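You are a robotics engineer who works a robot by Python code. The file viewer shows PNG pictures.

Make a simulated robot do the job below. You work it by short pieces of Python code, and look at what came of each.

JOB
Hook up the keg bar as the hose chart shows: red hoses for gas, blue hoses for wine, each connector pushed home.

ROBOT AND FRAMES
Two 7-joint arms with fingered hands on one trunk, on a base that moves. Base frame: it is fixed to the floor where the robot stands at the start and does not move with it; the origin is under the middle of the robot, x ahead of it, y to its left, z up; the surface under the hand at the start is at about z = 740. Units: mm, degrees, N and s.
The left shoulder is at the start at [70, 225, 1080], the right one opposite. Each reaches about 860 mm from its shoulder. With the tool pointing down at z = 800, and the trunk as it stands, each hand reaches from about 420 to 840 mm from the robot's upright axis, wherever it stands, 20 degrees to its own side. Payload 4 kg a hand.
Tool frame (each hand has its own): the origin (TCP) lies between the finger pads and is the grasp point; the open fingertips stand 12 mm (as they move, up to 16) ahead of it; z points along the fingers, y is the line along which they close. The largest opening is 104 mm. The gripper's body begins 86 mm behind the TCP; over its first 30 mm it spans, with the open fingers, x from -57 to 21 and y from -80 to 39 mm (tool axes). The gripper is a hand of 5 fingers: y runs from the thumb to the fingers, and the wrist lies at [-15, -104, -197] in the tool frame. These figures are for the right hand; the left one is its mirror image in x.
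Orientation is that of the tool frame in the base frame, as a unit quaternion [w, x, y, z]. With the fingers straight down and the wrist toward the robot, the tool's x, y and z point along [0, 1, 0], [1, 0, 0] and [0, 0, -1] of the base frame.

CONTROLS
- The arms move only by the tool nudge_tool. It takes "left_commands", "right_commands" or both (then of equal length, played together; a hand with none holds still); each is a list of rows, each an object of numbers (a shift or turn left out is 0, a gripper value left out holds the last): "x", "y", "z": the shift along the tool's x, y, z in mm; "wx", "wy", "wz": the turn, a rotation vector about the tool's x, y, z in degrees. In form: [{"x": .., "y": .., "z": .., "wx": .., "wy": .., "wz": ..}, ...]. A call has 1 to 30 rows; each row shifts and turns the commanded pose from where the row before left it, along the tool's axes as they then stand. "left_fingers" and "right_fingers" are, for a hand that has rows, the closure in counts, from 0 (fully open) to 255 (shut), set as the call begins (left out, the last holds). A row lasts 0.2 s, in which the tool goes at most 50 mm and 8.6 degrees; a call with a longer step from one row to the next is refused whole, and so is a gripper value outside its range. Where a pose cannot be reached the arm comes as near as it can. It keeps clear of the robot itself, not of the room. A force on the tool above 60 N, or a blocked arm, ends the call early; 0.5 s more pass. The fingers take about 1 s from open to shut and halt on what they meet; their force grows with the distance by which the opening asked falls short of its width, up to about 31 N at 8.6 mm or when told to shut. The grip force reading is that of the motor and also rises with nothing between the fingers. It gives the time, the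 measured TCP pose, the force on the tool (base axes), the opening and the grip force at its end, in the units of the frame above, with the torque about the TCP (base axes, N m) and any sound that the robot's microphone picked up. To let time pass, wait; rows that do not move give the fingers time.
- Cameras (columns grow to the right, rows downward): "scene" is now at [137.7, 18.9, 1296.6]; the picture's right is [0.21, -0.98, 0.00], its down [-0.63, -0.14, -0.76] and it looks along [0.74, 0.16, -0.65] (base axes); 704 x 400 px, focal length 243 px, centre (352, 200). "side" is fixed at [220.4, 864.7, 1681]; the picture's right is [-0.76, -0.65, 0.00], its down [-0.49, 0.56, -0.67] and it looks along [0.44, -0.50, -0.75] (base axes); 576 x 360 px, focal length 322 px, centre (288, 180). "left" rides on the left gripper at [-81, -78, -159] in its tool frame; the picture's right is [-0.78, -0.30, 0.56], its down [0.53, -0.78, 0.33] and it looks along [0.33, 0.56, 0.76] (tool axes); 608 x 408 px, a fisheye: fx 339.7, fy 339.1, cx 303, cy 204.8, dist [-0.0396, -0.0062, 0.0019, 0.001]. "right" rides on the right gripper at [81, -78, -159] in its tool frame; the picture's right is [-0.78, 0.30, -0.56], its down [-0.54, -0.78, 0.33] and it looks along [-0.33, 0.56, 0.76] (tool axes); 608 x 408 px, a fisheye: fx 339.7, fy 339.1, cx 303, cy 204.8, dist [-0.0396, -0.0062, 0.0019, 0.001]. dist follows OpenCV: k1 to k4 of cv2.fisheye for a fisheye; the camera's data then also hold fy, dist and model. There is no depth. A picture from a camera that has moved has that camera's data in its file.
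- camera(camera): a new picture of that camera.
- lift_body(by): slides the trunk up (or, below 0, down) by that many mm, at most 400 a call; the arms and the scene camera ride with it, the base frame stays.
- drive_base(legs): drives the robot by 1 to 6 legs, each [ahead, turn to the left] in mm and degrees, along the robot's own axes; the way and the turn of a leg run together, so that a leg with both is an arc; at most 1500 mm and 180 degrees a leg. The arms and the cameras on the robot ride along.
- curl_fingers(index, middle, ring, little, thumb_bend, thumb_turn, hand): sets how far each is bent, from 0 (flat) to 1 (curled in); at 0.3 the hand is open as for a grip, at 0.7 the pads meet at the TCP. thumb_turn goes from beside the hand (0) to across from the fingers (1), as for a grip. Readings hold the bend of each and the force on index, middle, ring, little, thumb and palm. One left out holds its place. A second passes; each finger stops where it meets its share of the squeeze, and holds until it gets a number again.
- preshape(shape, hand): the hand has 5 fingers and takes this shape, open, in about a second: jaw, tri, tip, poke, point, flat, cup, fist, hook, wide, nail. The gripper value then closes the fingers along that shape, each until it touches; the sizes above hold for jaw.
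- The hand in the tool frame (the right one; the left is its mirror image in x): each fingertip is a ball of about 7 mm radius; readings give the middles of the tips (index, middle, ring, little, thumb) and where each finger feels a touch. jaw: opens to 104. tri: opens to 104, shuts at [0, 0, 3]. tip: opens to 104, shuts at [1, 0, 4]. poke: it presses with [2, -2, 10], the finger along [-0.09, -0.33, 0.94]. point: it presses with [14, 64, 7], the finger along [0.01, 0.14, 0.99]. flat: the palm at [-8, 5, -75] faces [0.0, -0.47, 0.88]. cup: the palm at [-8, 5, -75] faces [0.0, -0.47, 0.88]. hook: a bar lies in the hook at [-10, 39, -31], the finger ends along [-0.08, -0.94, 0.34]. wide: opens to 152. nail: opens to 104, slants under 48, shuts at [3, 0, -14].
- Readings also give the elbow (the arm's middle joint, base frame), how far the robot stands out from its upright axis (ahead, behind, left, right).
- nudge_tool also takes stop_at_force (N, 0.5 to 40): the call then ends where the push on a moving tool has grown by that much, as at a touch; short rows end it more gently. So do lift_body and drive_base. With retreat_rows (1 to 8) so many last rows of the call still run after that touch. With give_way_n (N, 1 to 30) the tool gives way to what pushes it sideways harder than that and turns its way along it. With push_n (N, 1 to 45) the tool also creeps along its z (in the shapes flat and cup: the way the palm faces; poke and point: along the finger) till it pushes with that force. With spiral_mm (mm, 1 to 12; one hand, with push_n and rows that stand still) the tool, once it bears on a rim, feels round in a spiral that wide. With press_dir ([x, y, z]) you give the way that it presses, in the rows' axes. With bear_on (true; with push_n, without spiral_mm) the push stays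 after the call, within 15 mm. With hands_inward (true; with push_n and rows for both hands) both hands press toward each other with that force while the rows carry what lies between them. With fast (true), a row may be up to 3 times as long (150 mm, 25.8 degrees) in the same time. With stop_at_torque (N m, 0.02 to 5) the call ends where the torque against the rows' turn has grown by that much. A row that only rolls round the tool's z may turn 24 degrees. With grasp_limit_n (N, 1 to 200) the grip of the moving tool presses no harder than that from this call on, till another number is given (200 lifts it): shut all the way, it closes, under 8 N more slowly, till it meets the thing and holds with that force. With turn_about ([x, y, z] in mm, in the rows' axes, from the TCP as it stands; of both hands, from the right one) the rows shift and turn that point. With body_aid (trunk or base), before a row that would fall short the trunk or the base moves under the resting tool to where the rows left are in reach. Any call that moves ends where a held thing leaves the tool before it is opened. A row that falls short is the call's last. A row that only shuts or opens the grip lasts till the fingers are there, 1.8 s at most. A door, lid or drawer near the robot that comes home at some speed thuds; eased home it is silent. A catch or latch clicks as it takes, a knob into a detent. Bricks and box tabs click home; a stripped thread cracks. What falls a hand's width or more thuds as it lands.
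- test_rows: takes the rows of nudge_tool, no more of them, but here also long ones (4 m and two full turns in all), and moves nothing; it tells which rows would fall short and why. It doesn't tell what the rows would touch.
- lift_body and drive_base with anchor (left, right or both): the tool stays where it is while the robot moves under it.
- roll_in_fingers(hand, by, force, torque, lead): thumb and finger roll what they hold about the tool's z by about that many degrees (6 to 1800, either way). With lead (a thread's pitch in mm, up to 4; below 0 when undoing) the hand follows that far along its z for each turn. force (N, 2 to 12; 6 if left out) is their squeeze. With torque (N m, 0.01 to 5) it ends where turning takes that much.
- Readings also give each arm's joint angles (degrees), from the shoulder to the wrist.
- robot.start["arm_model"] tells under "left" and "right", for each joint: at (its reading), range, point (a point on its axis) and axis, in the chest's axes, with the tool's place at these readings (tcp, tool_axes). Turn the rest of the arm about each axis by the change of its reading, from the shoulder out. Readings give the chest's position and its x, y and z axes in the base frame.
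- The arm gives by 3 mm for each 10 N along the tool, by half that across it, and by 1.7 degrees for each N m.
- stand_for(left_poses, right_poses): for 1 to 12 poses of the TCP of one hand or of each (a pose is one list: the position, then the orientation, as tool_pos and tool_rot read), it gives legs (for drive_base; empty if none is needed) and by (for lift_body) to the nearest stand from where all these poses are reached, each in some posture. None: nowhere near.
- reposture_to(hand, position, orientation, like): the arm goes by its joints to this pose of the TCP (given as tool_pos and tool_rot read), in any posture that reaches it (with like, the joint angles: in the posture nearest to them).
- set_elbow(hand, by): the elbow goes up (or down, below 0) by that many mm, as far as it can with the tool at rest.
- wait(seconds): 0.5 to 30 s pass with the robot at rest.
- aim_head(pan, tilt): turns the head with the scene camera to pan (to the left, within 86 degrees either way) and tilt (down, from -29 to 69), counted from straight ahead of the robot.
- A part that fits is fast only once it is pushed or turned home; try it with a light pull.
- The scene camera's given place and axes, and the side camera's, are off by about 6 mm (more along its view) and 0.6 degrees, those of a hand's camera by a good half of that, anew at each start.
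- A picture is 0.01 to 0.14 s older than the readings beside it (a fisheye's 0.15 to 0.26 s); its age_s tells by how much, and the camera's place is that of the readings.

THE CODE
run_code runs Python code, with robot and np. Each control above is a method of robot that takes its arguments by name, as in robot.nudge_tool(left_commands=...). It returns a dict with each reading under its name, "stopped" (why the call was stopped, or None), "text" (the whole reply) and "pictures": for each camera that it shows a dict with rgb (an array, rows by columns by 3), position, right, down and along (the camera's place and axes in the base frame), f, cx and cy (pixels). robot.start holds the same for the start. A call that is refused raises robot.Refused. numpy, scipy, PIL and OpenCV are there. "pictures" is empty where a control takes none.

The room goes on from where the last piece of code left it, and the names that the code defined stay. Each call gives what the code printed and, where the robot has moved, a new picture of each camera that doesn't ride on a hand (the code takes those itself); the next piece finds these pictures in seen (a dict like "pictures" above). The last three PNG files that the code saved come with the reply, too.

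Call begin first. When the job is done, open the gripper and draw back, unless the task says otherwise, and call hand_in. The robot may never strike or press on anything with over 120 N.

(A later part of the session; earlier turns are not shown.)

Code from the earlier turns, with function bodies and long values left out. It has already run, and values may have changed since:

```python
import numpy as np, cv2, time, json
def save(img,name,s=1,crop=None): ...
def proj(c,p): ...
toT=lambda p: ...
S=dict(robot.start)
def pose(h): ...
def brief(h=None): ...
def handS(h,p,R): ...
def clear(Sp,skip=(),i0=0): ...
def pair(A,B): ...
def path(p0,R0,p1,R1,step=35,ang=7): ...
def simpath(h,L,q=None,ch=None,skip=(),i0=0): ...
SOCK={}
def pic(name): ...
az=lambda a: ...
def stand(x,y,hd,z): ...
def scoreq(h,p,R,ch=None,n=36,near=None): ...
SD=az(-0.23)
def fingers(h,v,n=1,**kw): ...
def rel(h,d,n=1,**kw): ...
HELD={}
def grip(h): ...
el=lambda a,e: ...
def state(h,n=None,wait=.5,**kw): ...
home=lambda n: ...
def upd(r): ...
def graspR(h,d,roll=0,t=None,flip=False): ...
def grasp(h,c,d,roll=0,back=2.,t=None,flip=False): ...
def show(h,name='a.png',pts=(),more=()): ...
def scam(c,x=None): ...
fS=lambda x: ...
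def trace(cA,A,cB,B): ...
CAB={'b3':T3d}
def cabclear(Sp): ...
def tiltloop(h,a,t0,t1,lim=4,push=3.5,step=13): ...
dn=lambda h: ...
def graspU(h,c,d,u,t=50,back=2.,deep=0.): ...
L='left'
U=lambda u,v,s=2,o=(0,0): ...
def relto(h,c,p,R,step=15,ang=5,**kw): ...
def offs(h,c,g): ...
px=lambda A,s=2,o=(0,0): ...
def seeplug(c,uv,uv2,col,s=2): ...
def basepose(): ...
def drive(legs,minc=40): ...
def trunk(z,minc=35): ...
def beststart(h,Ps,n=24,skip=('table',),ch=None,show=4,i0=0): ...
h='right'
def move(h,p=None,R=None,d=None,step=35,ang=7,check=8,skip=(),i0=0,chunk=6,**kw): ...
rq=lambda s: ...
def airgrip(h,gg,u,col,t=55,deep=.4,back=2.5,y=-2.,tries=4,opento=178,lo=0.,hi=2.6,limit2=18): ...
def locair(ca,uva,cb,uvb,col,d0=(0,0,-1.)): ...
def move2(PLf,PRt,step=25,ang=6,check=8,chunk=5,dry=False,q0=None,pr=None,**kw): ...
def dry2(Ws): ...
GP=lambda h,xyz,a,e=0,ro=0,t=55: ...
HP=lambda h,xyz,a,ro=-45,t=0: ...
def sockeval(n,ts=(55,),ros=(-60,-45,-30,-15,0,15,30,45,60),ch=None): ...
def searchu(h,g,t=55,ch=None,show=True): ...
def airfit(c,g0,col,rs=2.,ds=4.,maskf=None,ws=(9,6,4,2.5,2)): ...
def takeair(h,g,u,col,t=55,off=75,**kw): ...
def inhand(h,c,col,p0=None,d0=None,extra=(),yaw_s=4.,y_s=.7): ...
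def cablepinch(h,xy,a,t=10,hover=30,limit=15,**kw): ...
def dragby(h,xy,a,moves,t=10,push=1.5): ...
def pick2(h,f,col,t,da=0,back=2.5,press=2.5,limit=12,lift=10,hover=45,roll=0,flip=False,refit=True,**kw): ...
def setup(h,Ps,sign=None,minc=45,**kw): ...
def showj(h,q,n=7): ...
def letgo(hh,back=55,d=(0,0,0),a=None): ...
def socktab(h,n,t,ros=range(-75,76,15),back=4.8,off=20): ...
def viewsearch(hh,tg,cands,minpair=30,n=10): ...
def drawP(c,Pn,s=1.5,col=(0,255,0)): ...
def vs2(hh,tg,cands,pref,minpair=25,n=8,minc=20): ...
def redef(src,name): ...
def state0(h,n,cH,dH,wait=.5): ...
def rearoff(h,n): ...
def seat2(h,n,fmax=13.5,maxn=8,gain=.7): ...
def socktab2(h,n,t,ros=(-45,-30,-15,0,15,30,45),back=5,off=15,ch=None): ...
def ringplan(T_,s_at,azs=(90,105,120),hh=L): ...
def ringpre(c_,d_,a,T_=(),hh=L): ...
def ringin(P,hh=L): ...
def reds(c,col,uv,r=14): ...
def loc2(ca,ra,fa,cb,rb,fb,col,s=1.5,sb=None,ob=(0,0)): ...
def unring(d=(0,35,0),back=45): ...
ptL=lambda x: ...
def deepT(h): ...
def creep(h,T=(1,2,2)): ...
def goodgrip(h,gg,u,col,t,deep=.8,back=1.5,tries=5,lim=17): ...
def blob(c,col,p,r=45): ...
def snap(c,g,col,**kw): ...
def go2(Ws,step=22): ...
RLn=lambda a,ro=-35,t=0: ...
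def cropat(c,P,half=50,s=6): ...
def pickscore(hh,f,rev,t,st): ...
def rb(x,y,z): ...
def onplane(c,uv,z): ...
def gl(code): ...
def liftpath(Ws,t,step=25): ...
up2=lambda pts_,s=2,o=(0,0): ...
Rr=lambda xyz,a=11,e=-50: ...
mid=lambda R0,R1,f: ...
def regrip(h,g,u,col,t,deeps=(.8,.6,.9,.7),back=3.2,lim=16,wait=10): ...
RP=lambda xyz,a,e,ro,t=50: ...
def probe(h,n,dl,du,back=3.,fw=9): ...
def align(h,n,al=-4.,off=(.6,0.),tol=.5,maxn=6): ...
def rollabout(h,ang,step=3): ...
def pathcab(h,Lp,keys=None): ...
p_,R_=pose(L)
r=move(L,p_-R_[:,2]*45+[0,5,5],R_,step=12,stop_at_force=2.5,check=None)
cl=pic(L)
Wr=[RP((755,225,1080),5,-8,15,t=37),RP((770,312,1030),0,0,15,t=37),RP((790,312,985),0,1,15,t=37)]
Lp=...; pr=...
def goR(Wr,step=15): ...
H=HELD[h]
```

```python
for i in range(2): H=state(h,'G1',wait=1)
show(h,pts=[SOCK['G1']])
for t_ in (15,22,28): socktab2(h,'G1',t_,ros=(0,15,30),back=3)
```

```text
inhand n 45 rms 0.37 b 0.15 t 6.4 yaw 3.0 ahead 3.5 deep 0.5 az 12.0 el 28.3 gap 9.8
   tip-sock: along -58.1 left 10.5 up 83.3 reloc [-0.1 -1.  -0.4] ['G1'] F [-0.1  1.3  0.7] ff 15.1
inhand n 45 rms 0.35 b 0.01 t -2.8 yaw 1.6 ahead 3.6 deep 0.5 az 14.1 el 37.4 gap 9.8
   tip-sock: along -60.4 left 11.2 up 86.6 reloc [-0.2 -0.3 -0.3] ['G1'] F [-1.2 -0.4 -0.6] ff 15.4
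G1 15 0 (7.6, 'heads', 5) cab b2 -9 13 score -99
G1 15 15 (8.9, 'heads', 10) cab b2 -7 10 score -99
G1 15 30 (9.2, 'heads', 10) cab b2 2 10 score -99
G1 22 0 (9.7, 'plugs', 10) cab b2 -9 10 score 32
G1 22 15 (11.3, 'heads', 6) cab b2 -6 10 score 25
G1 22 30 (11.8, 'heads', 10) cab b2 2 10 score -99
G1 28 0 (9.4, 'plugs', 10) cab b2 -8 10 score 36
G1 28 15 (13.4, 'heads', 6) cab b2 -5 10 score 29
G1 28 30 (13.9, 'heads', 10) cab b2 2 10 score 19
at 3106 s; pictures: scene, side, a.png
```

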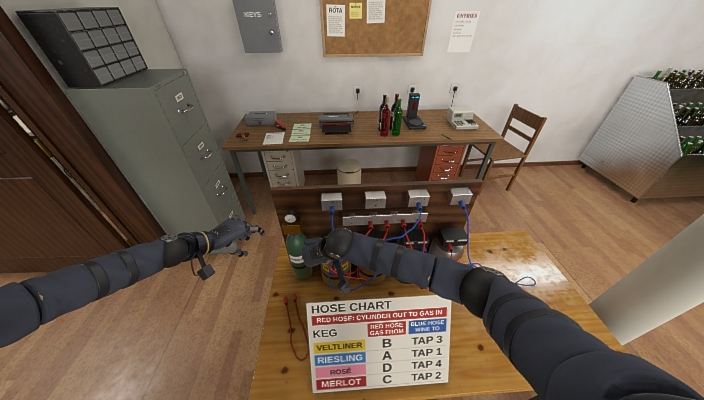

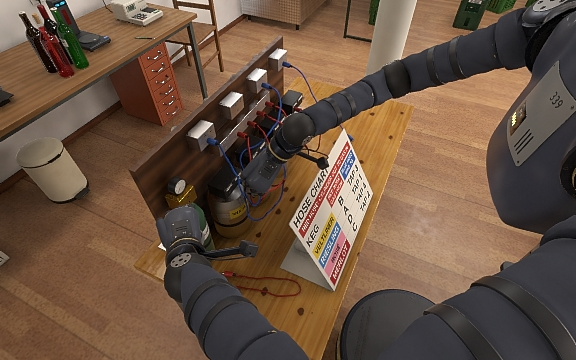

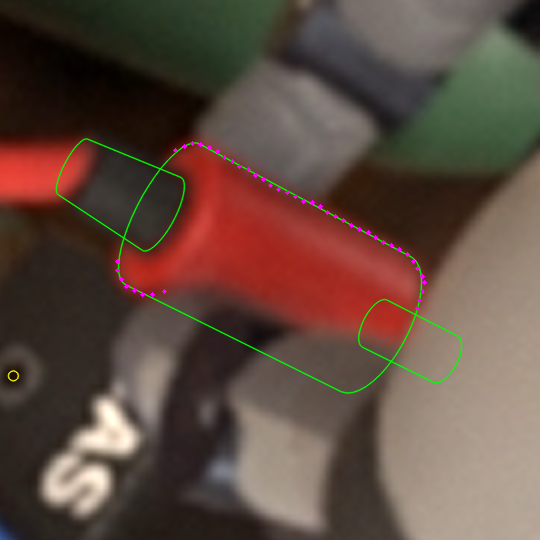

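```python
res=[]
for tR,roR in [(37,15),(30,10),(30,25),(40,25)]:
    PRf=grasp(h,home('G1')[0],SD,roR,t=tR,back=3); AR=np.vstack([handS(h,*PRf),handS(h,PRf[0]-SD*15,PRf[1])])
    for dx in (65,80,95):
      for dz in (-5,10):
        for a in (-30,-15,0,15,30):
          for ro in (-35,-50,-65):
            for tl in (-15,0,15):
                c0=home('G1')[0]+[-dx,0,dz]; R=graspR(L,az(a),ro,t=tl); p=c0+R[:,2]*12; A=handS(L,p,R)
                res.append((min(pair(A,AR),clear(A)[0]),round(pair(A,AR)),clear(A),tR,roR,dx,dz,a,ro,tl))
res.sort(key=lambda r:-r[0])
for r in res[:8]: print(r)
for r in [r for r in res if r[5]==65][:4]: print(r)
print('left-hand insertion'); socktab2(L,'G1',37,ros=(-10,0,10,20,30),back=3)
```

```text
(2.9, 4, (2.9, 'chart', 18), 30, 10, 95, -5, 30, -65, 15)
(0.1936252805390879, 0, (13.4, 'chart', 15), 30, 25, 95, 10, 30, -35, 15)
(-1.223564407278797, -1, (9.5, 'chart', 19), 30, 10, 95, 10, 30, -65, 15)
(-1.8527540609572775, -2, (23.9, 'chart', 18), 30, 10, 95, -5, 30, -65, 0)
(-2.1472929682176662, -2, (4.9, 'chart', 15), 30, 25, 95, 10, 30, -50, 15)
(-2.9958007968780684, -3, (9.5, 'chart', 19), 30, 25, 95, 10, 30, -65, 15)
(-3.488000764417915, -3, (2.9, 'chart', 18), 30, 25, 95, -5, 30, -65, 15)
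(-3.5247521942821933, -4, (35.1, 'chart', 12), 30, 25, 95, 10, 15, -35, 15)
(-12.442769160022706, -12, (27.3, 'chart', 18), 37, 15, 65, -5, 15, -65, 15)
(-12.721401718707732, -13, (31.6, 'heads', 7), 30, 10, 65, 10, 15, -65, 0)
(-12.786030534204798, -13, (3.4, 'chart', 18), 37, 15, 65, 10, 30, -50, 15)
(-13.31512083303955, -13, (35.3, 'heads', 7), 30, 10, 65, 10, 0, -65, 15)
left-hand insertion
G1 37 -10 (12.5, 'plugs', 2) cab b2 -6 2 score 29
G1 37 0 (7.7, 'plugs', 2) cab b2 -5 6 score 29
G1 37 10 (3.8, 'plugs', 2) cab b2 -7 7 score 27
G1 37 20 (0.5, 'plugs', 3) cab b1 -5 3 score 23
G1 37 30 (-5.9, 'plugs', 3) cab b1 -9 3 score 18
at 3106 s; pictures: none, as the robot has not moved
```

```python
Wr=[RP((755,280,1110),0,25,15,t=25),RP((745,215,1210),0,48,15,t=18),RP((735,170,1300),0,55,15,t=15)]
Lp=[]; pr=pose(h)
for P in Wr: Lp+=path(*pr,*P,20,5); pr=P
print(simpath(h,Lp,i0=2),pathcab(h,Lp))
goR(Wr,step=20); H=HELD[h]; show(h)
```

```text
{'ok': True, 'clear': (96.6, 'chart', 4), 'self': 133, 'pair': 144, 'margin': 13, 'q': array([ 51.7,  48.2, -58. , 131.4,  14.1, -66.4, -25.4])} {'b3': (356, 10), 'r3': (292, 10), 'b1': (73, 1), 'r4': (260, 1), 'r2': (90, 1), 'b2': (69, 1)}
inhand n 45 rms 0.36 b -0.19 t -10.1 yaw 3.8 ahead 3.9 deep 1.4 az 22.6 el 56.2 gap 9.8
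   F [-0.4 -0.8  0. ] 15.5
inhand n 48 rms 0.35 b -0.62 t -14.8 yaw 0.9 ahead 5.0 deep 0.3 az 40.9 el 76.5 gap 9.8
   F [0.2 0.4 0.5] 14.2
inhand n 46 rms 0.37 b -0.45 t -17.5 yaw 0.5 ahead 4.6 deep -0.1 az 68.8 el 81.2 gap 9.9
   F [-0.6  0.4 -0.3] 14.5
at 3116 s; pictures: scene, side, a.png
```

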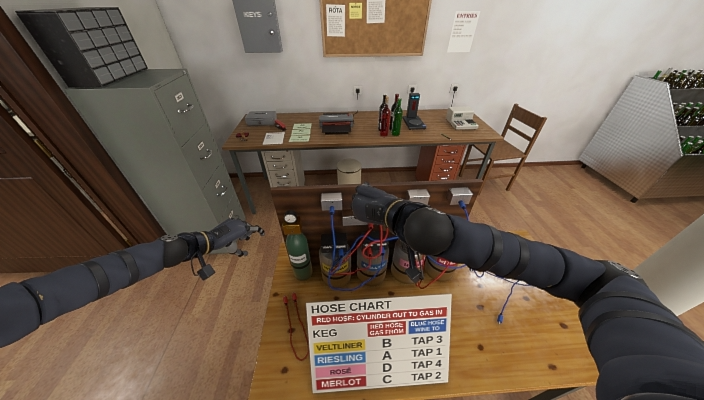

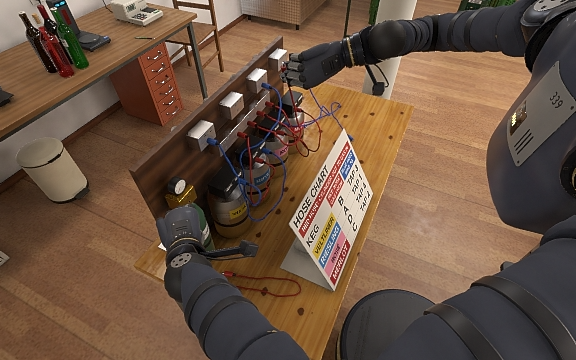

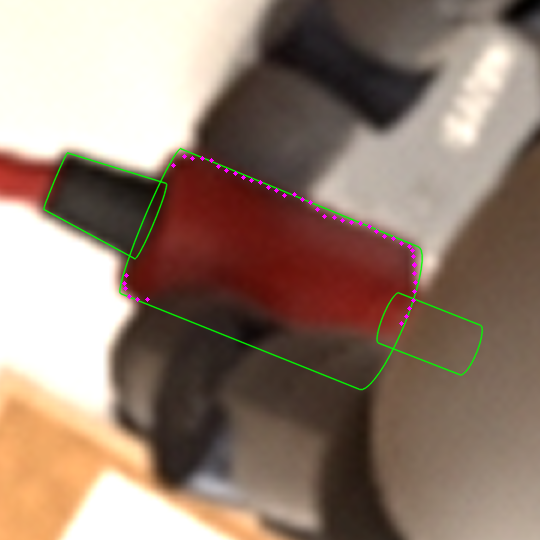

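```python
PLp=graspU(L,(700,320,1190),(0,0,-1.),az(110),t=0,back=0,deep=15)
Pm=HP(L,(720,450,1200),40,-45,0)
Lp=path(*pose(L),*Pm)+path(*Pm,*PLp); print(simpath(L,Lp),pathcab(L,Lp))
move(L,*Pm); move(L,*PLp); upd(robot.wait(seconds=1))
cl=pic(L); cr=pic(h); cs=scam(pic('scene')); sd=pic('side')
save(np.hstack([drawP(cl,[]),drawP(cr,[])]),'a.png')
```

```text
{'ok': True, 'clear': (107.1, 'cyl', 0), 'self': 97, 'pair': 122, 'margin': 42, 'q': array([ 13.8,  23. , -36.8, 101.7,  32.3,  -8.4,  84.6])} {'b3': (435, 1), 'r3': (375, 1), 'b1': (188, 7), 'r4': (344, 0), 'r2': (199, 7), 'b2': (144, 0)}
at 3123 s; pictures: scene, side, a.png
```

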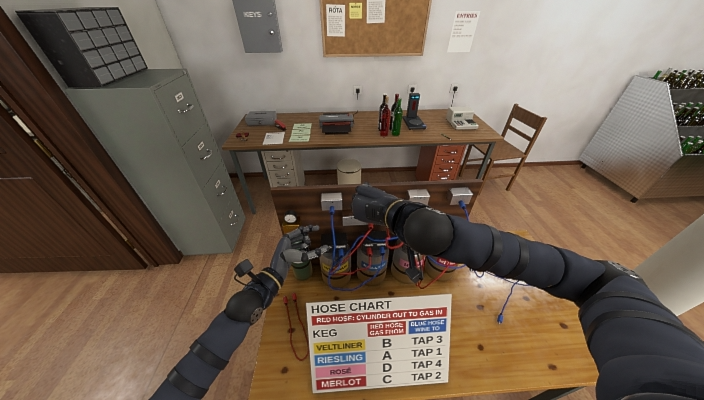

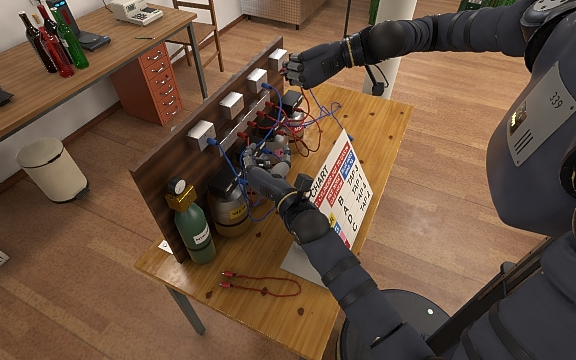

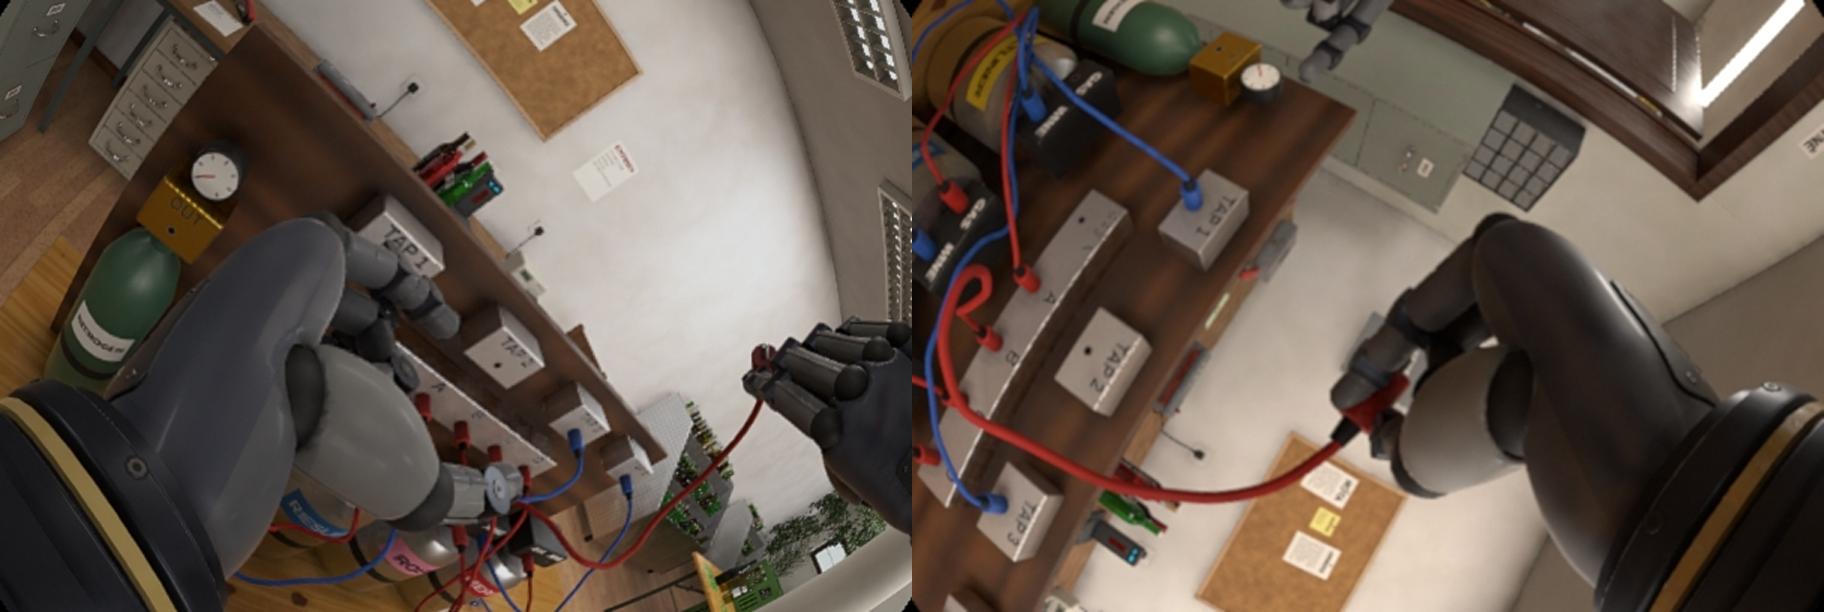

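```python
A_=up2([(760,403),(745,430),(722,460),(695,487),(668,508),(648,535),(625,558),(600,566),(578,557),(558,532),(535,511)],1.5)
B_=up2([(x-912,y) for x,y in [(1335,445),(1300,472),(1260,488),(1210,496),(1160,493),(1100,480),(1050,457),(1000,432),(965,410),(947,380),(943,340),(950,300),(968,274)]],1.5)
Tr=trace(cl,A_,cr,B_); print(Tr[::3].round()); CABr=Tr
save(np.hstack([drawP(sd,Tr,s=3)[100:550,600:1100],drawP(cs,Tr,s=3)[450:900,900:1400]]),'a.png')
for s_ in (60,85,110): c_,d_=ringplan(Tr,s_,azs=(90,110,130))
```

```text
[[ 729.  143. 1298.]
 [ 731.  129. 1289.]
 [ 730.  118. 1279.]
 [ 729.  110. 1268.]
 [ 727.  103. 1256.]
 [ 726.   97. 1244.]
 [ 724.   92. 1232.]
 [ 723.   89. 1219.]
 [ 721.   86. 1206.]
 [ 716.   84. 1194.]
 [ 710.   82. 1182.]
 [ 704.   83. 1170.]
 [ 700.   90. 1160.]
 [ 700.   97. 1150.]
 [ 712.   94. 1138.]
 [ 726.   91. 1128.]
 [ 742.   88. 1118.]
 [ 759.   85. 1106.]]
[ 727.2  102.6 1256.3] [-0.1 -0.5 -0.9]
90 True True (91.6, 'chart', 17) pair 34 mg 33 23 [ 38.   0. -64.  72.  47.  16. 100.]
110 True True (129.9, 'chart', 13) pair 32 mg 9 1 [ 11. -22. -33.  82. -15.  -7. 119.]
130 True False (131.8, 'chart', 13) pair -13 mg 1 1 [ 15. -22. -47.  83. -62. -38. 171.]
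[ 724.7   92.8 1233.4] [-0.1 -0.3 -0.9]
90 True True (98.3, 'chart', 17) pair 25 mg 35 24 [ 40.   1. -66.  71.  46.  12.  96.]
110 True True (128.8, 'chart', 13) pair 28 mg 11 1 [ 11. -22. -32.  81.   9.  -8.  88.]
130 True True (130.1, 'chart', 13) pair 2 mg 1 1 [ 14. -22. -46.  80. -67. -35. 168.]
[ 722.4   86.8 1209.3] [-0.2 -0.2 -0.9]
90 True True (119.4, 'chart', 17) pair 12 mg 36 23 [ 36.   0. -60.  75.  49.  -3.  91.]
110 True True (129.4, 'chart', 13) pair 14 mg 10 1 [ 11. -22. -33.  83.   3. -21.  93.]
130 True True (131.1, 'chart', 13) pair -9 mg 1 1 [ 14. -22. -46.  82. -49. -39. 148.]
at 3123 s; pictures: a.png
```

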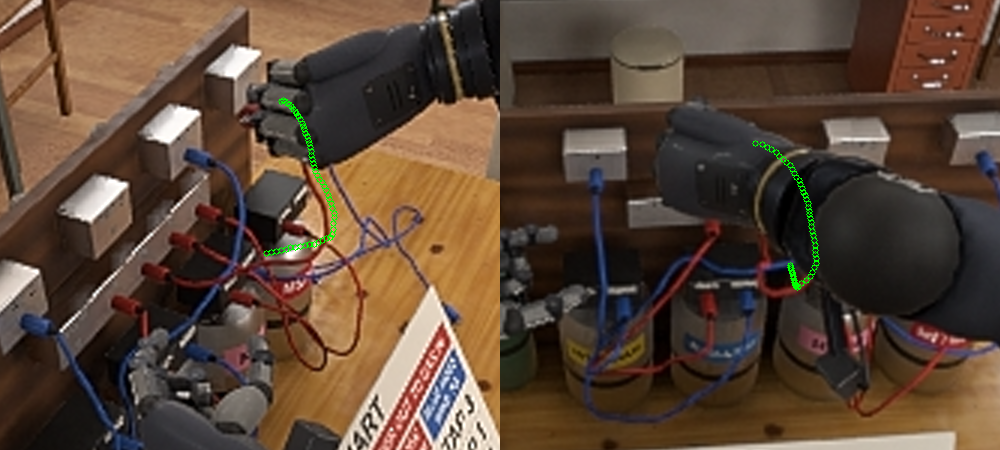

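```python
im=cv2.resize(np.ascontiguousarray(sd['rgb'][55:145,240:330]).astype(np.uint8),None,fx=10,fy=10,interpolation=cv2.INTER_CUBIC); save(im,'a.png')
print(HELD[h]['p'],proj(sd,HELD[h]['p']),cl['position'],cr['position'])
```

```text
[ 731.1  170.8 1305.3] [287.7  69.4] [ 574.3  433.6 1273.3] [ 535.8  132.4 1289.2]
at 3123 s; pictures: a.png
```

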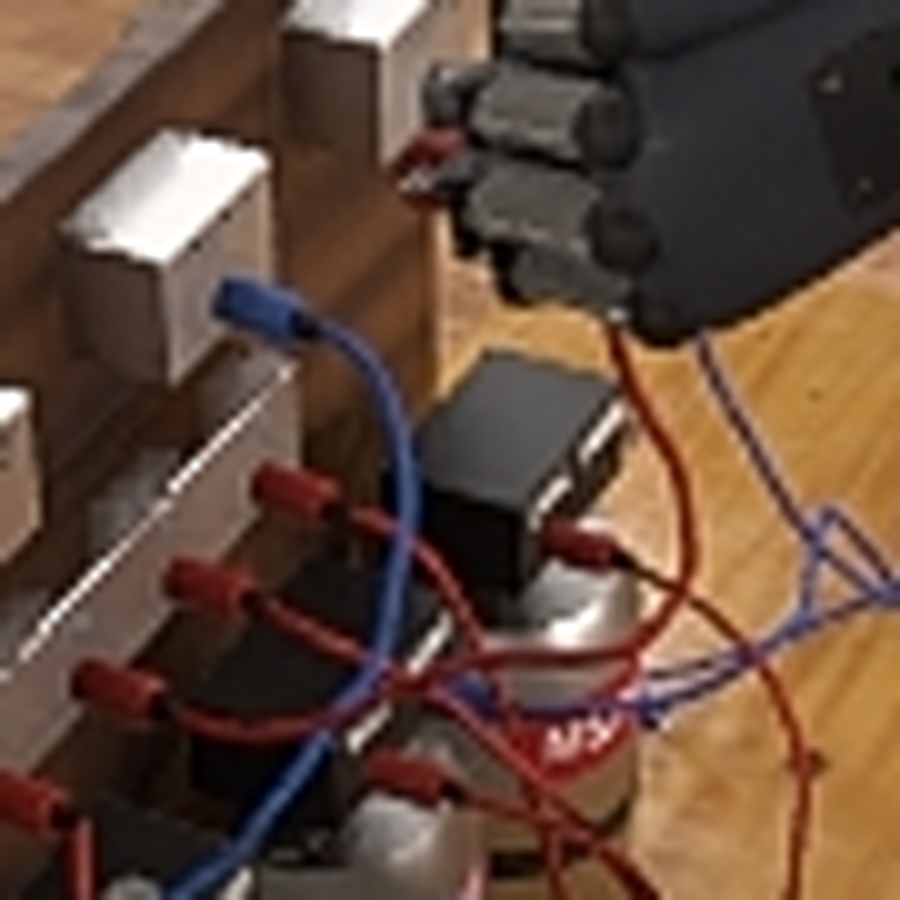

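```python
c_,d_=ringplan(Tr,70,azs=(92,)); Pr=ringpre(c_,d_,92,Tr); print(S[h+'_finger_gap'],S[h+'_finger forces'])
```

```text
[ 726.3   98.6 1247.2] [-0.1 -0.4 -0.9]
92 True True (93.6, 'chart', 17) pair 31 mg 33 22 [ 36.  -1. -61.  72.  45.  13.  96.]
3.7 [22.3, 0.0, 0.0, 0.1, 20.9, 0.1]
at 3124 s; pictures: scene, side, a.png
```

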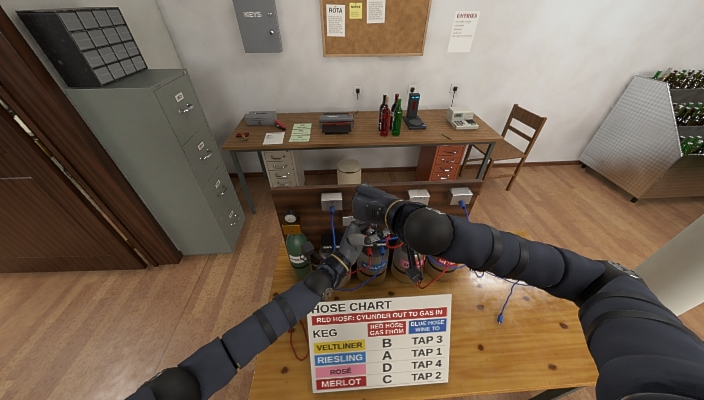

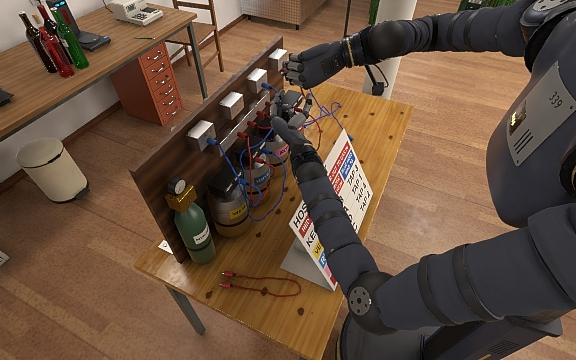

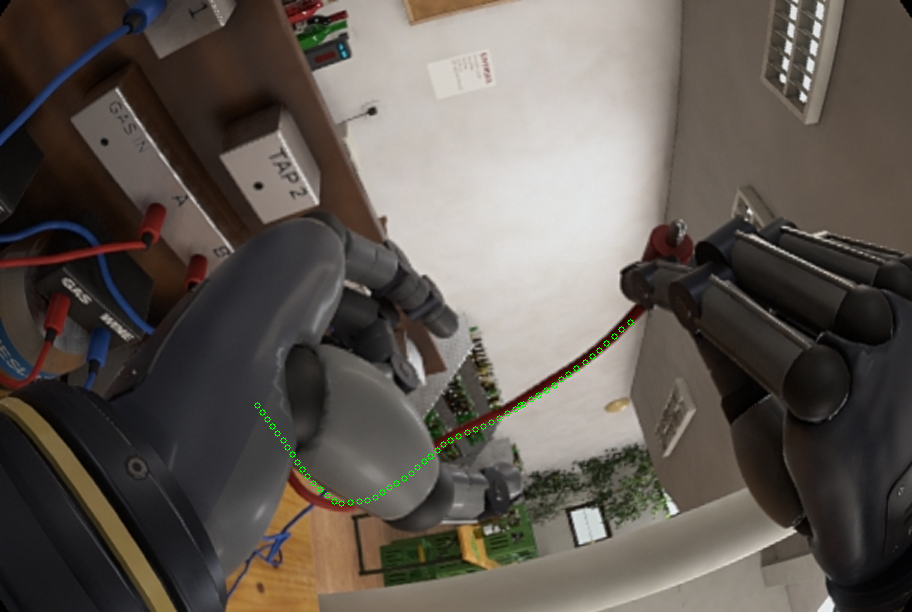

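```python
ringin(Pr); print(S[h+'_finger_gap'],S[h+'_finger forces']); save(pic(h),'a.png',1.5)
```

```text
ring gap 0.0
3.7 [22.5, 0.0, 0.0, 0.1, 21.0, 0.0]
at 3130 s; pictures: scene, side, b.png, a.png
```

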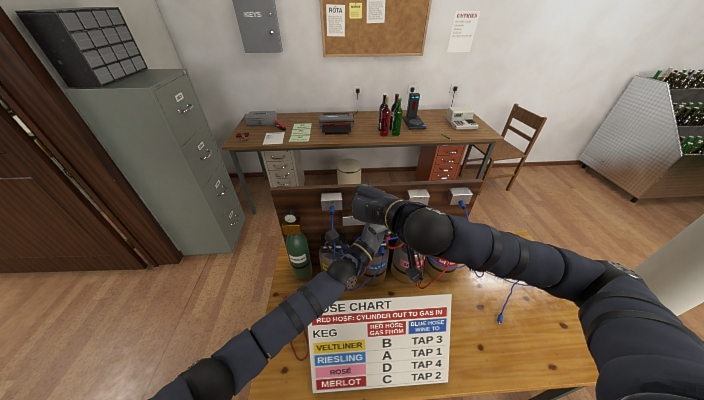

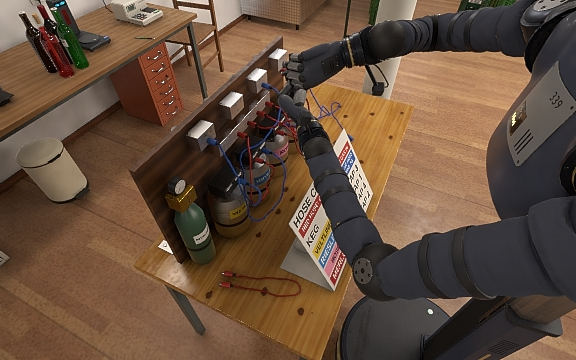

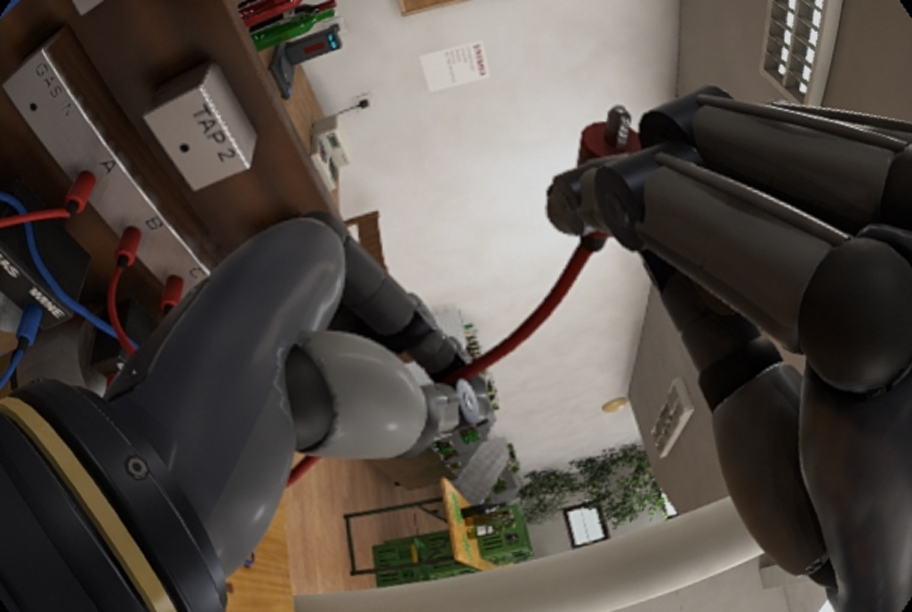

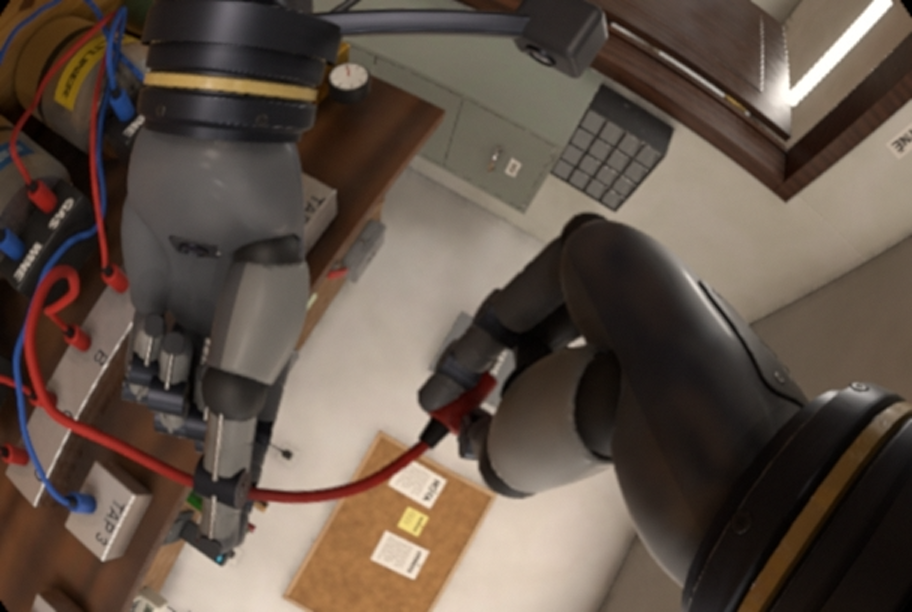

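```python
RL0=pose(L)[1]; RL1=HP(L,(0,0,0),30,-35,0)[1]; RR0=pose(h)[1]; RR1=RP((0,0,0),25,40,15,t=15)[1]
print(pose(L)[0],pose(h)[0])
Ws=[((np.array([730,120,1235.]),RL0),(np.array([725,100,1325.]),RR0)),
    ((np.array([740,140,1235.]),mid(RL0,RL1,.35)),(np.array([705,60,1300.]),mid(RR0,RR1,.4))),
    ((np.array([750,150,1245.]),mid(RL0,RL1,.7)),(np.array([700,60,1255.]),mid(RR0,RR1,.8))),
    ((np.array([755,155,1255.]),RL1),(np.array([700,70,1205.]),RR1))]
dry2(Ws)
for a_,b_ in Ws: print(round(np.linalg.norm(a_[0]-home('B')[0])),min(cabclear(handS(h,*b_)).values()),min(cabclear(handS(L,*a_)).values()))
```

```text
[ 726.8   84.6 1251.5] [ 728.5  171.9 1300.8]
True (102.5, 'chart', 17, 'left') pair 55 {'left': 23, 'right': 9} {'left': [38, 4, -65, 72, 45, 17, 101], 'right': [51, 64, -51, 135, 25, -57, -27]} dist 92
True (106.1, 'chart', 17, 'left') pair 63 {'left': 29, 'right': 9} {'left': [56, 13, -79, 73, 32, 17, 97], 'right': [50, 80, -53, 133, 47, -36, -42]} dist 109
True (128.3, 'taps', 7, 'left') pair 69 {'left': 37, 'right': 11} {'left': [75, 17, -94, 77, 19, 9, 90], 'right': [51, 81, -59, 127, 73, -29, -71]} dist 103
True (153.1, 'taps', 7, 'left') pair 73 {'left': 37, 'right': 18} {'left': [93, 14, -109, 84, 11, -2, 84], 'right': [48, 77, -63, 121, 81, -27, -84]} dist 113
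258 (251, 1) (141, 4)
255 (228, 0) (110, 8)
259 (193, 0) (143, 8)
266 (153, 1) (177, 10)
at 3130 s; pictures: none, as the robot has not moved
```

```python
for a_,b_ in Ws:
    move2(a_,(b_[0]+[12,0,0],b_[1]),step=15,ang=5)
save(np.hstack([pic(h)['rgb'],pic(L)['rgb']]),'b.png')
```

```text
left p [ 730.8  112.5 1240.5] F [-0.3 -4.1  4.3] gap 0.0 ff [0.0, 0.0, 0.0, 0.0, 0.1, 0.1] q [38, 4, -64, 72, 45, 16, 100] el [ 406.  518. 1185.]
right p [ 734.1  110.6 1317.7] F [-0.2  1.3 -3.2] gap 3.7 ff [25.2, 0.1, 0.0, 0.0, 18.8, 0.1] q [51, 61, -52, 133, 23, -57, -27] el [ 419. -223. 1339.]
Traceback (most recent call last):
  File "code452", line 2, in <module>
    move2(a_,(b_[0]+[12,0,0],b_[1]),step=15,ang=5)
    ~~~~~^^^^^^^^^^^^^^^^^^^^^^^^^^^^^^^^^^^^^^^^^
  File "code180", line 22, in move2
    if max(np.linalg.norm(S[k+'_force']) for k in T)>3.5: brief(); raise Exception('pull')
                                                                   ^^^^^^^^^^^^^^^^^^^^^^^
Exception: pull
at 3131 s; pictures: scene, side
```

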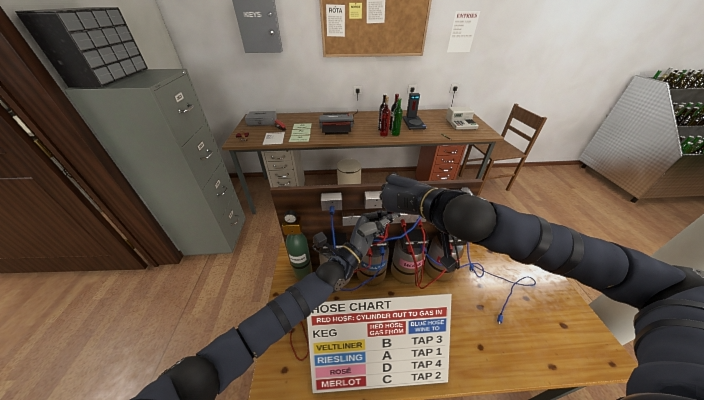

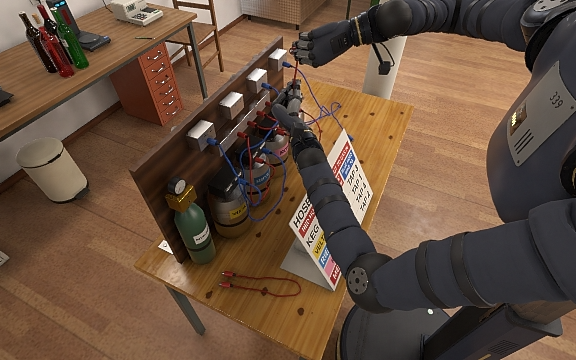

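```python
upd(robot.wait(seconds=.5)); brief(L); brief(h); grip(L)
cl=pic(L); cr=pic(h); save(np.hstack([drawP(cl,[]),drawP(cr,[])]),'a.png')
sd=pic('side'); save(cv2.resize(np.ascontiguousarray(sd['rgb'][30:140,240:350]).astype(np.uint8),None,fx=8,fy=8,interpolation=cv2.INTER_CUBIC),'b.png')
```

```text
left p [ 731.   112.7 1240.3] F [-0.6 -2.8  3.1] gap 0.0 ff [0.0, 0.1, 0.0, 0.1, 0.1, 0.0] q [38, 4, -64, 72, 45, 16, 100] el [ 406.  518. 1185.]
right p [ 734.4  110.8 1318. ] F [-0.1  2.5 -4.5] gap 2.0 ff [24.4, 0.0, 0.0, 0.0, 18.6, 0.0] q [51, 61, -52, 133, 23, -57, -27] el [ 419. -223. 1339.]
left t 3131.7 gap 0.0 [0.0, 0.1, 0.0, 0.1, 0.1, 0.0] tips [[-2.7, 4.6, 4.7], [9.3, -1.9, -59.2], [1.2, -5.1, 4.1]] touch [[-3.7, 8.8, 11.6], None, None, None, [-4.0, -10.3, 12.2]]
at 3132 s; pictures: scene, side, a.png, b.png
```

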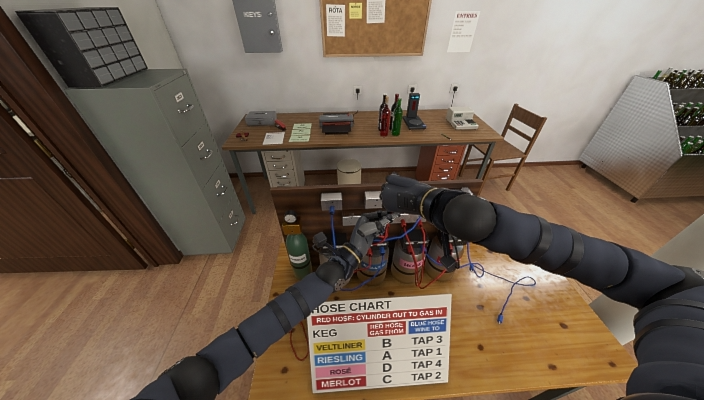

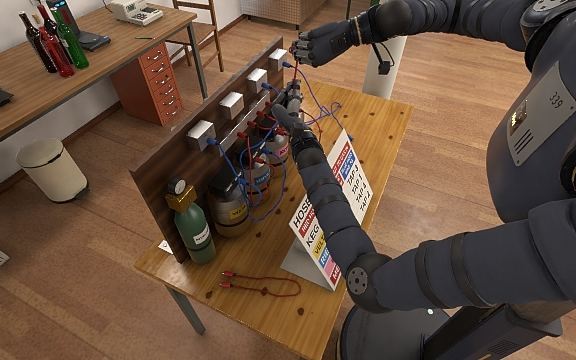

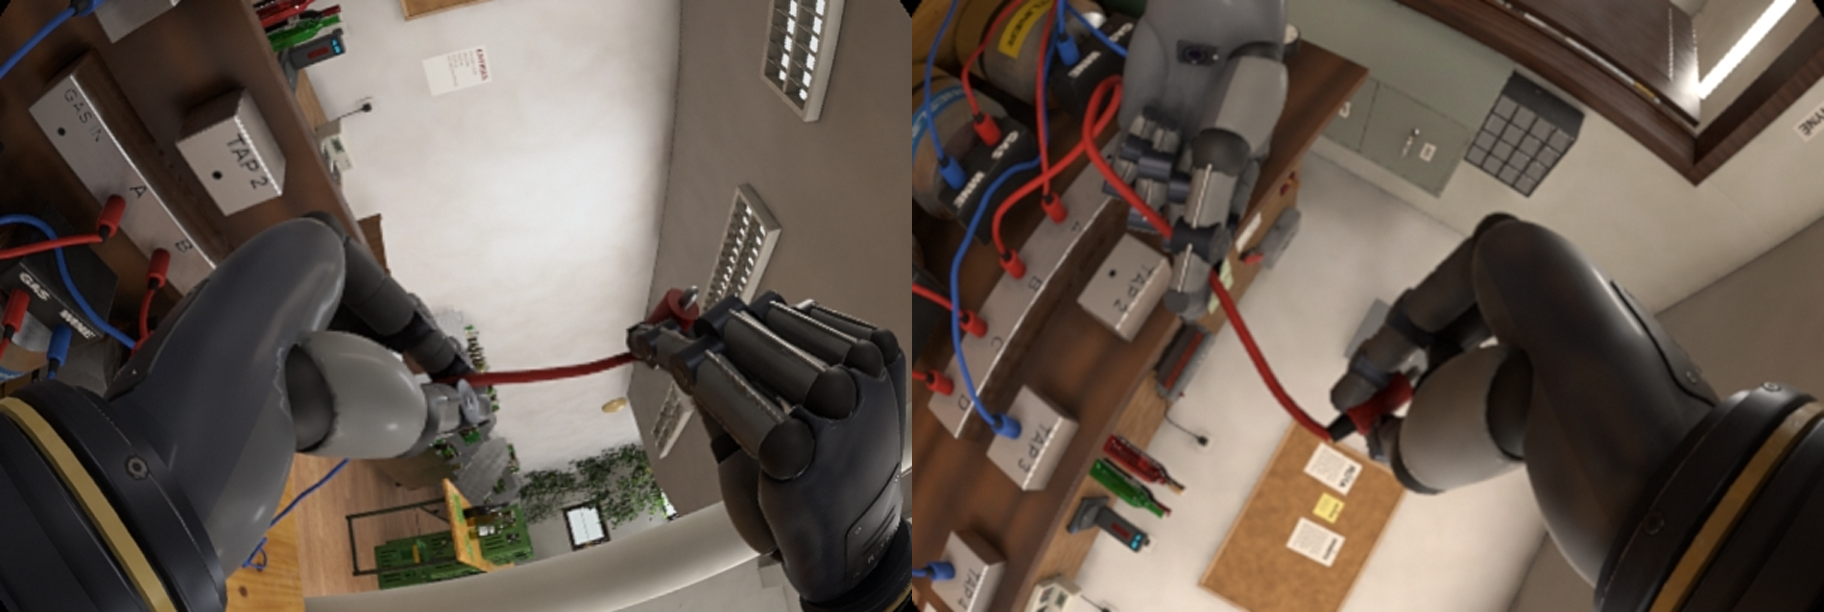

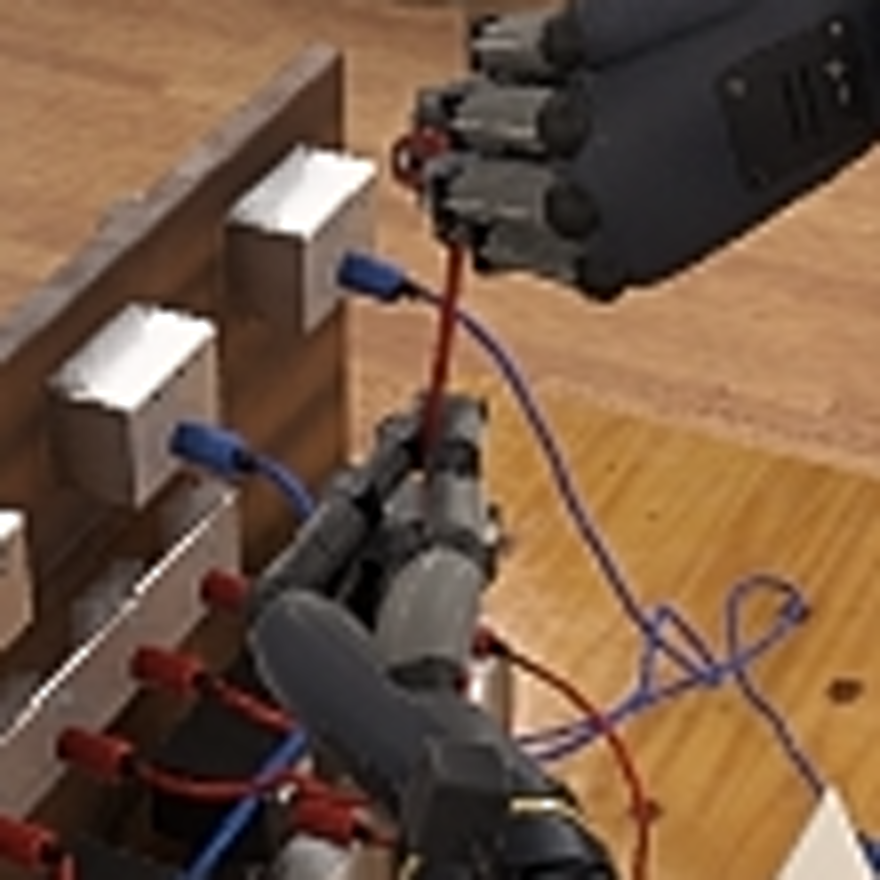

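```python
rel(h,(0,8,-12),3); print(toT(S[h+'_force']),toT(S['left_force']))
fingers(h,140,5); HELD.pop(h,None); upd(robot.wait(seconds=1))
r=rel(h,(-15,-45,30),4,stop_at_force=3); print(r['stopped']); upd(robot.wait(seconds=1))
cl=pic(L); cr=pic(h); save(np.hstack([drawP(cl,[]),drawP(cr,[])]),'a.png')
```

```text
[-0.1  1.4 -0.9] [-0.2 -0.9  0.3]
None
at 3139 s; pictures: scene, side, a.png
```

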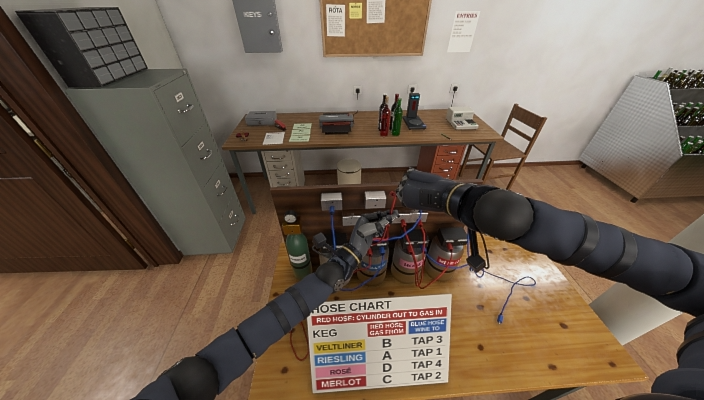

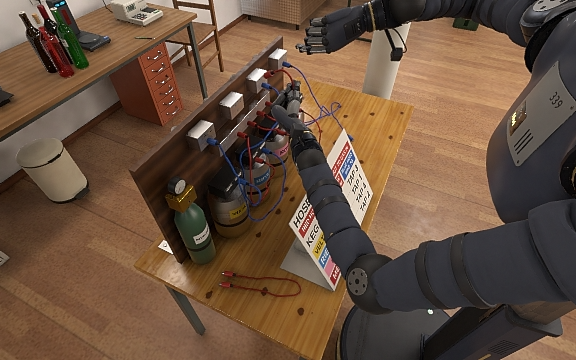

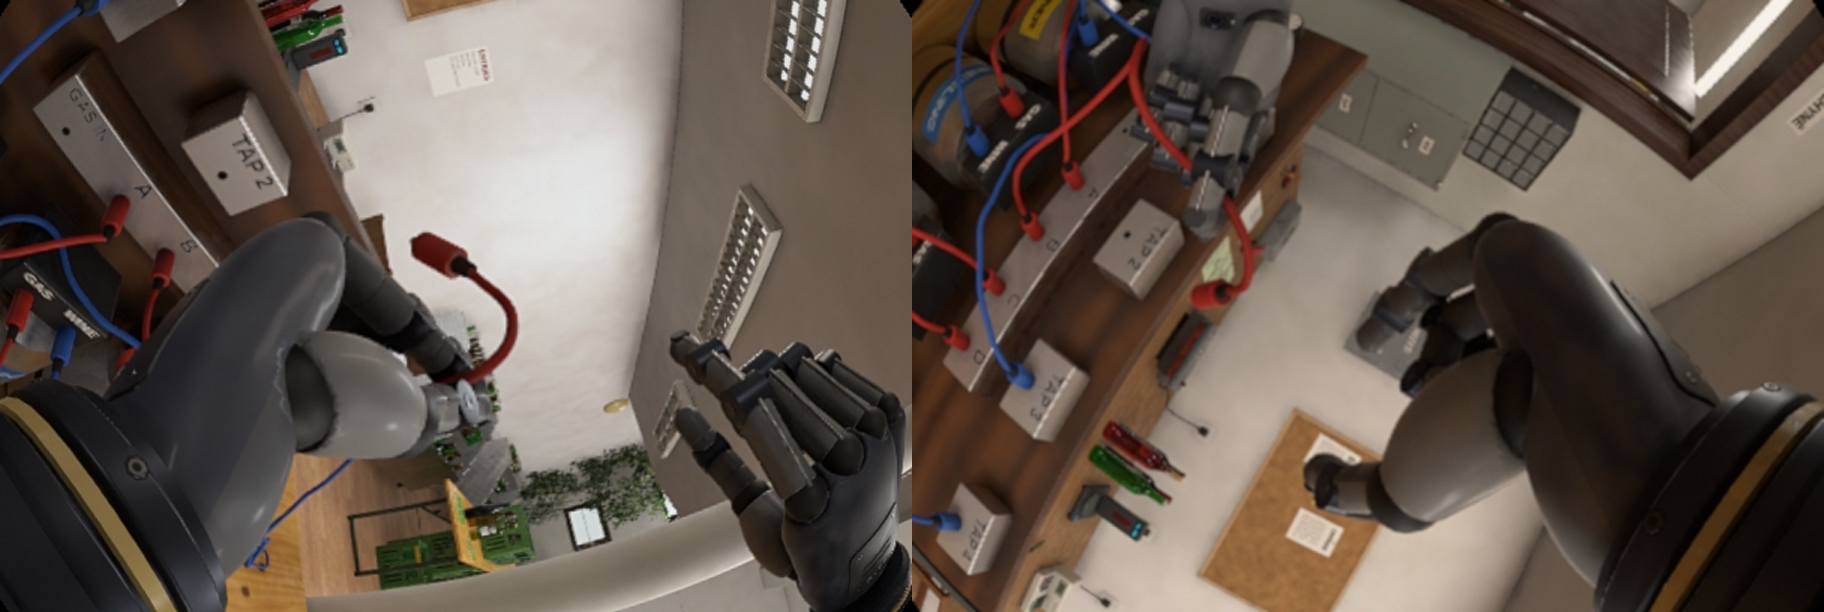

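```python
PRp=graspU(h,(735,20,1190),(0,0,-1.),az(-100),t=0,back=0,deep=15)
Pm=(np.array([715,-20,1280.]),mid(pose(h)[1],PRp[1],.5))
Lp=path(*pose(h),*Pm)+path(*Pm,*PRp); print(simpath(h,Lp),pathcab(h,Lp))
PL1=graspU(L,(745,185,1290),el(-20,-70),az(100),t=0,back=0,deep=15); print(simpath(L,path(*pose(L),*PL1)),np.linalg.norm(PL1[0]-home('B')[0]))
```

```text
{'ok': True, 'clear': (104.7, 'plugs', 6), 'self': 199, 'pair': 74, 'margin': 1, 'q': array([  2.2,  53.8, -16.1,  90.6, 163. , -28.2, -22.4])} {'b3': (159, 8), 'r3': (146, 7), 'b1': (85, 7), 'r4': (141, 7), 'r2': (219, 0), 'b2': (213, 7)}
{'ok': True, 'clear': (116.8, 'chart', 17), 'self': 67, 'pair': 60, 'margin': 28, 'q': array([ 38.7,  11.1, -56.2,  82.5,  35.8,  11.2,  83.1])} 305.79253702789686
at 3139 s; pictures: none, as the robot has not moved
```

```python
Ps=[PRp,graspU(h,(765,160,1190),el(-20,-65),az(-100),t=0,back=0,deep=15),HP(h,(775,170,1215),-30,-35,0),HP(h,(752,224,1050),-35,-35,0)]
out=beststart(h,Ps,show=8)
print(simpath(L,path(*pose(L),*PL1))['pair'])
for hd in (-15,-5,6.6):
    ch=stand(153,257,hd,1445); print(hd,[round(scoreq(h,*P,ch=ch,n=14)[0]) for P in Ps],[round(scoreq(L,*grasp(L,home('G1')[0],SD,ro,t=37),ch=ch,n=14)[0]) for ro in (-10,0)],[round(scoreq(L,*graspU(L,(725,200,1040),(0,0,-1.),az(a),t=37),ch=ch,n=14)[0]) for a in (50,70,90)])
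```

```text
59.4 [ 22.  68. -52.  91.  33.  31. 120.] (83.8, 'chart', 11) mg 48 self 181 [ 43.  44. -73.  86. -24.   6.  80.] ((101.9, 'plugs', 7), 190, 1)
50.6 [ -1.  40.   0.  91. 130. -36.   0.] (83.9, 'chart', 11) mg 37 self 84 [ 18.  28. -28.  86.  85. -31. -56.] ((104.8, 'plugs', 6), 173, -5)
50.4 [  1.  30.  11.  91. 113. -46.   9.] (83.9, 'chart', 11) mg 34 self 52 [ 15.  20. -17.  86.  78. -40. -59.] ((104.8, 'plugs', 6), 137, -9)
50.3 [ 51.  72. -90.  91.  55.  38. 106.] (83.9, 'chart', 11) mg 34 self 194 [ 47.  45. -80.  86.  14.   6.  46.] ((104.7, 'plugs', 6), 190, -8)
44.5 [  7.  60. -27.  91.   4.  27. 142.] (83.8, 'chart', 11) mg 36 self 152 [ 37.  43. -64.  86. -57.   9. 108.] ((100.2, 'plugs', 7), 190, 13)
29.3 [  4.  20.  20.  91. 100. -56.  13.] (83.9, 'chart', 11) mg 26 self 20 [ 13.  13.  -9.  86.  72. -47. -61.] ((104.9, 'plugs', 6), 98, -5)
20.1 [  80.   68. -128.   91.   70.   48.   99.] (83.9, 'chart', 11) mg 14 self 202 [ 59.  45. -97.  86.  66.  12.   1.] ((104.7, 'plugs', 6), 190, -18)
15.1 [  1.  51. -11.  91. 154. -29. -15.] (83.8, 'chart', 11) mg 14 self 119 [ 26.  37. -45.  86.  98. -19. -57.] ((104.8, 'plugs', 6), 190, -15)
60
-15 [42, 44, 45, 36] [45, 45] [45, 45, 45]
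-5 [45, 45, 45, 45] [45, 45] [41, 45, 45]
6.6 [45, 45, 45, 45] [28, 28] [-99, 36, 41]
at 3139 s; pictures: none, as the robot has not moved
```

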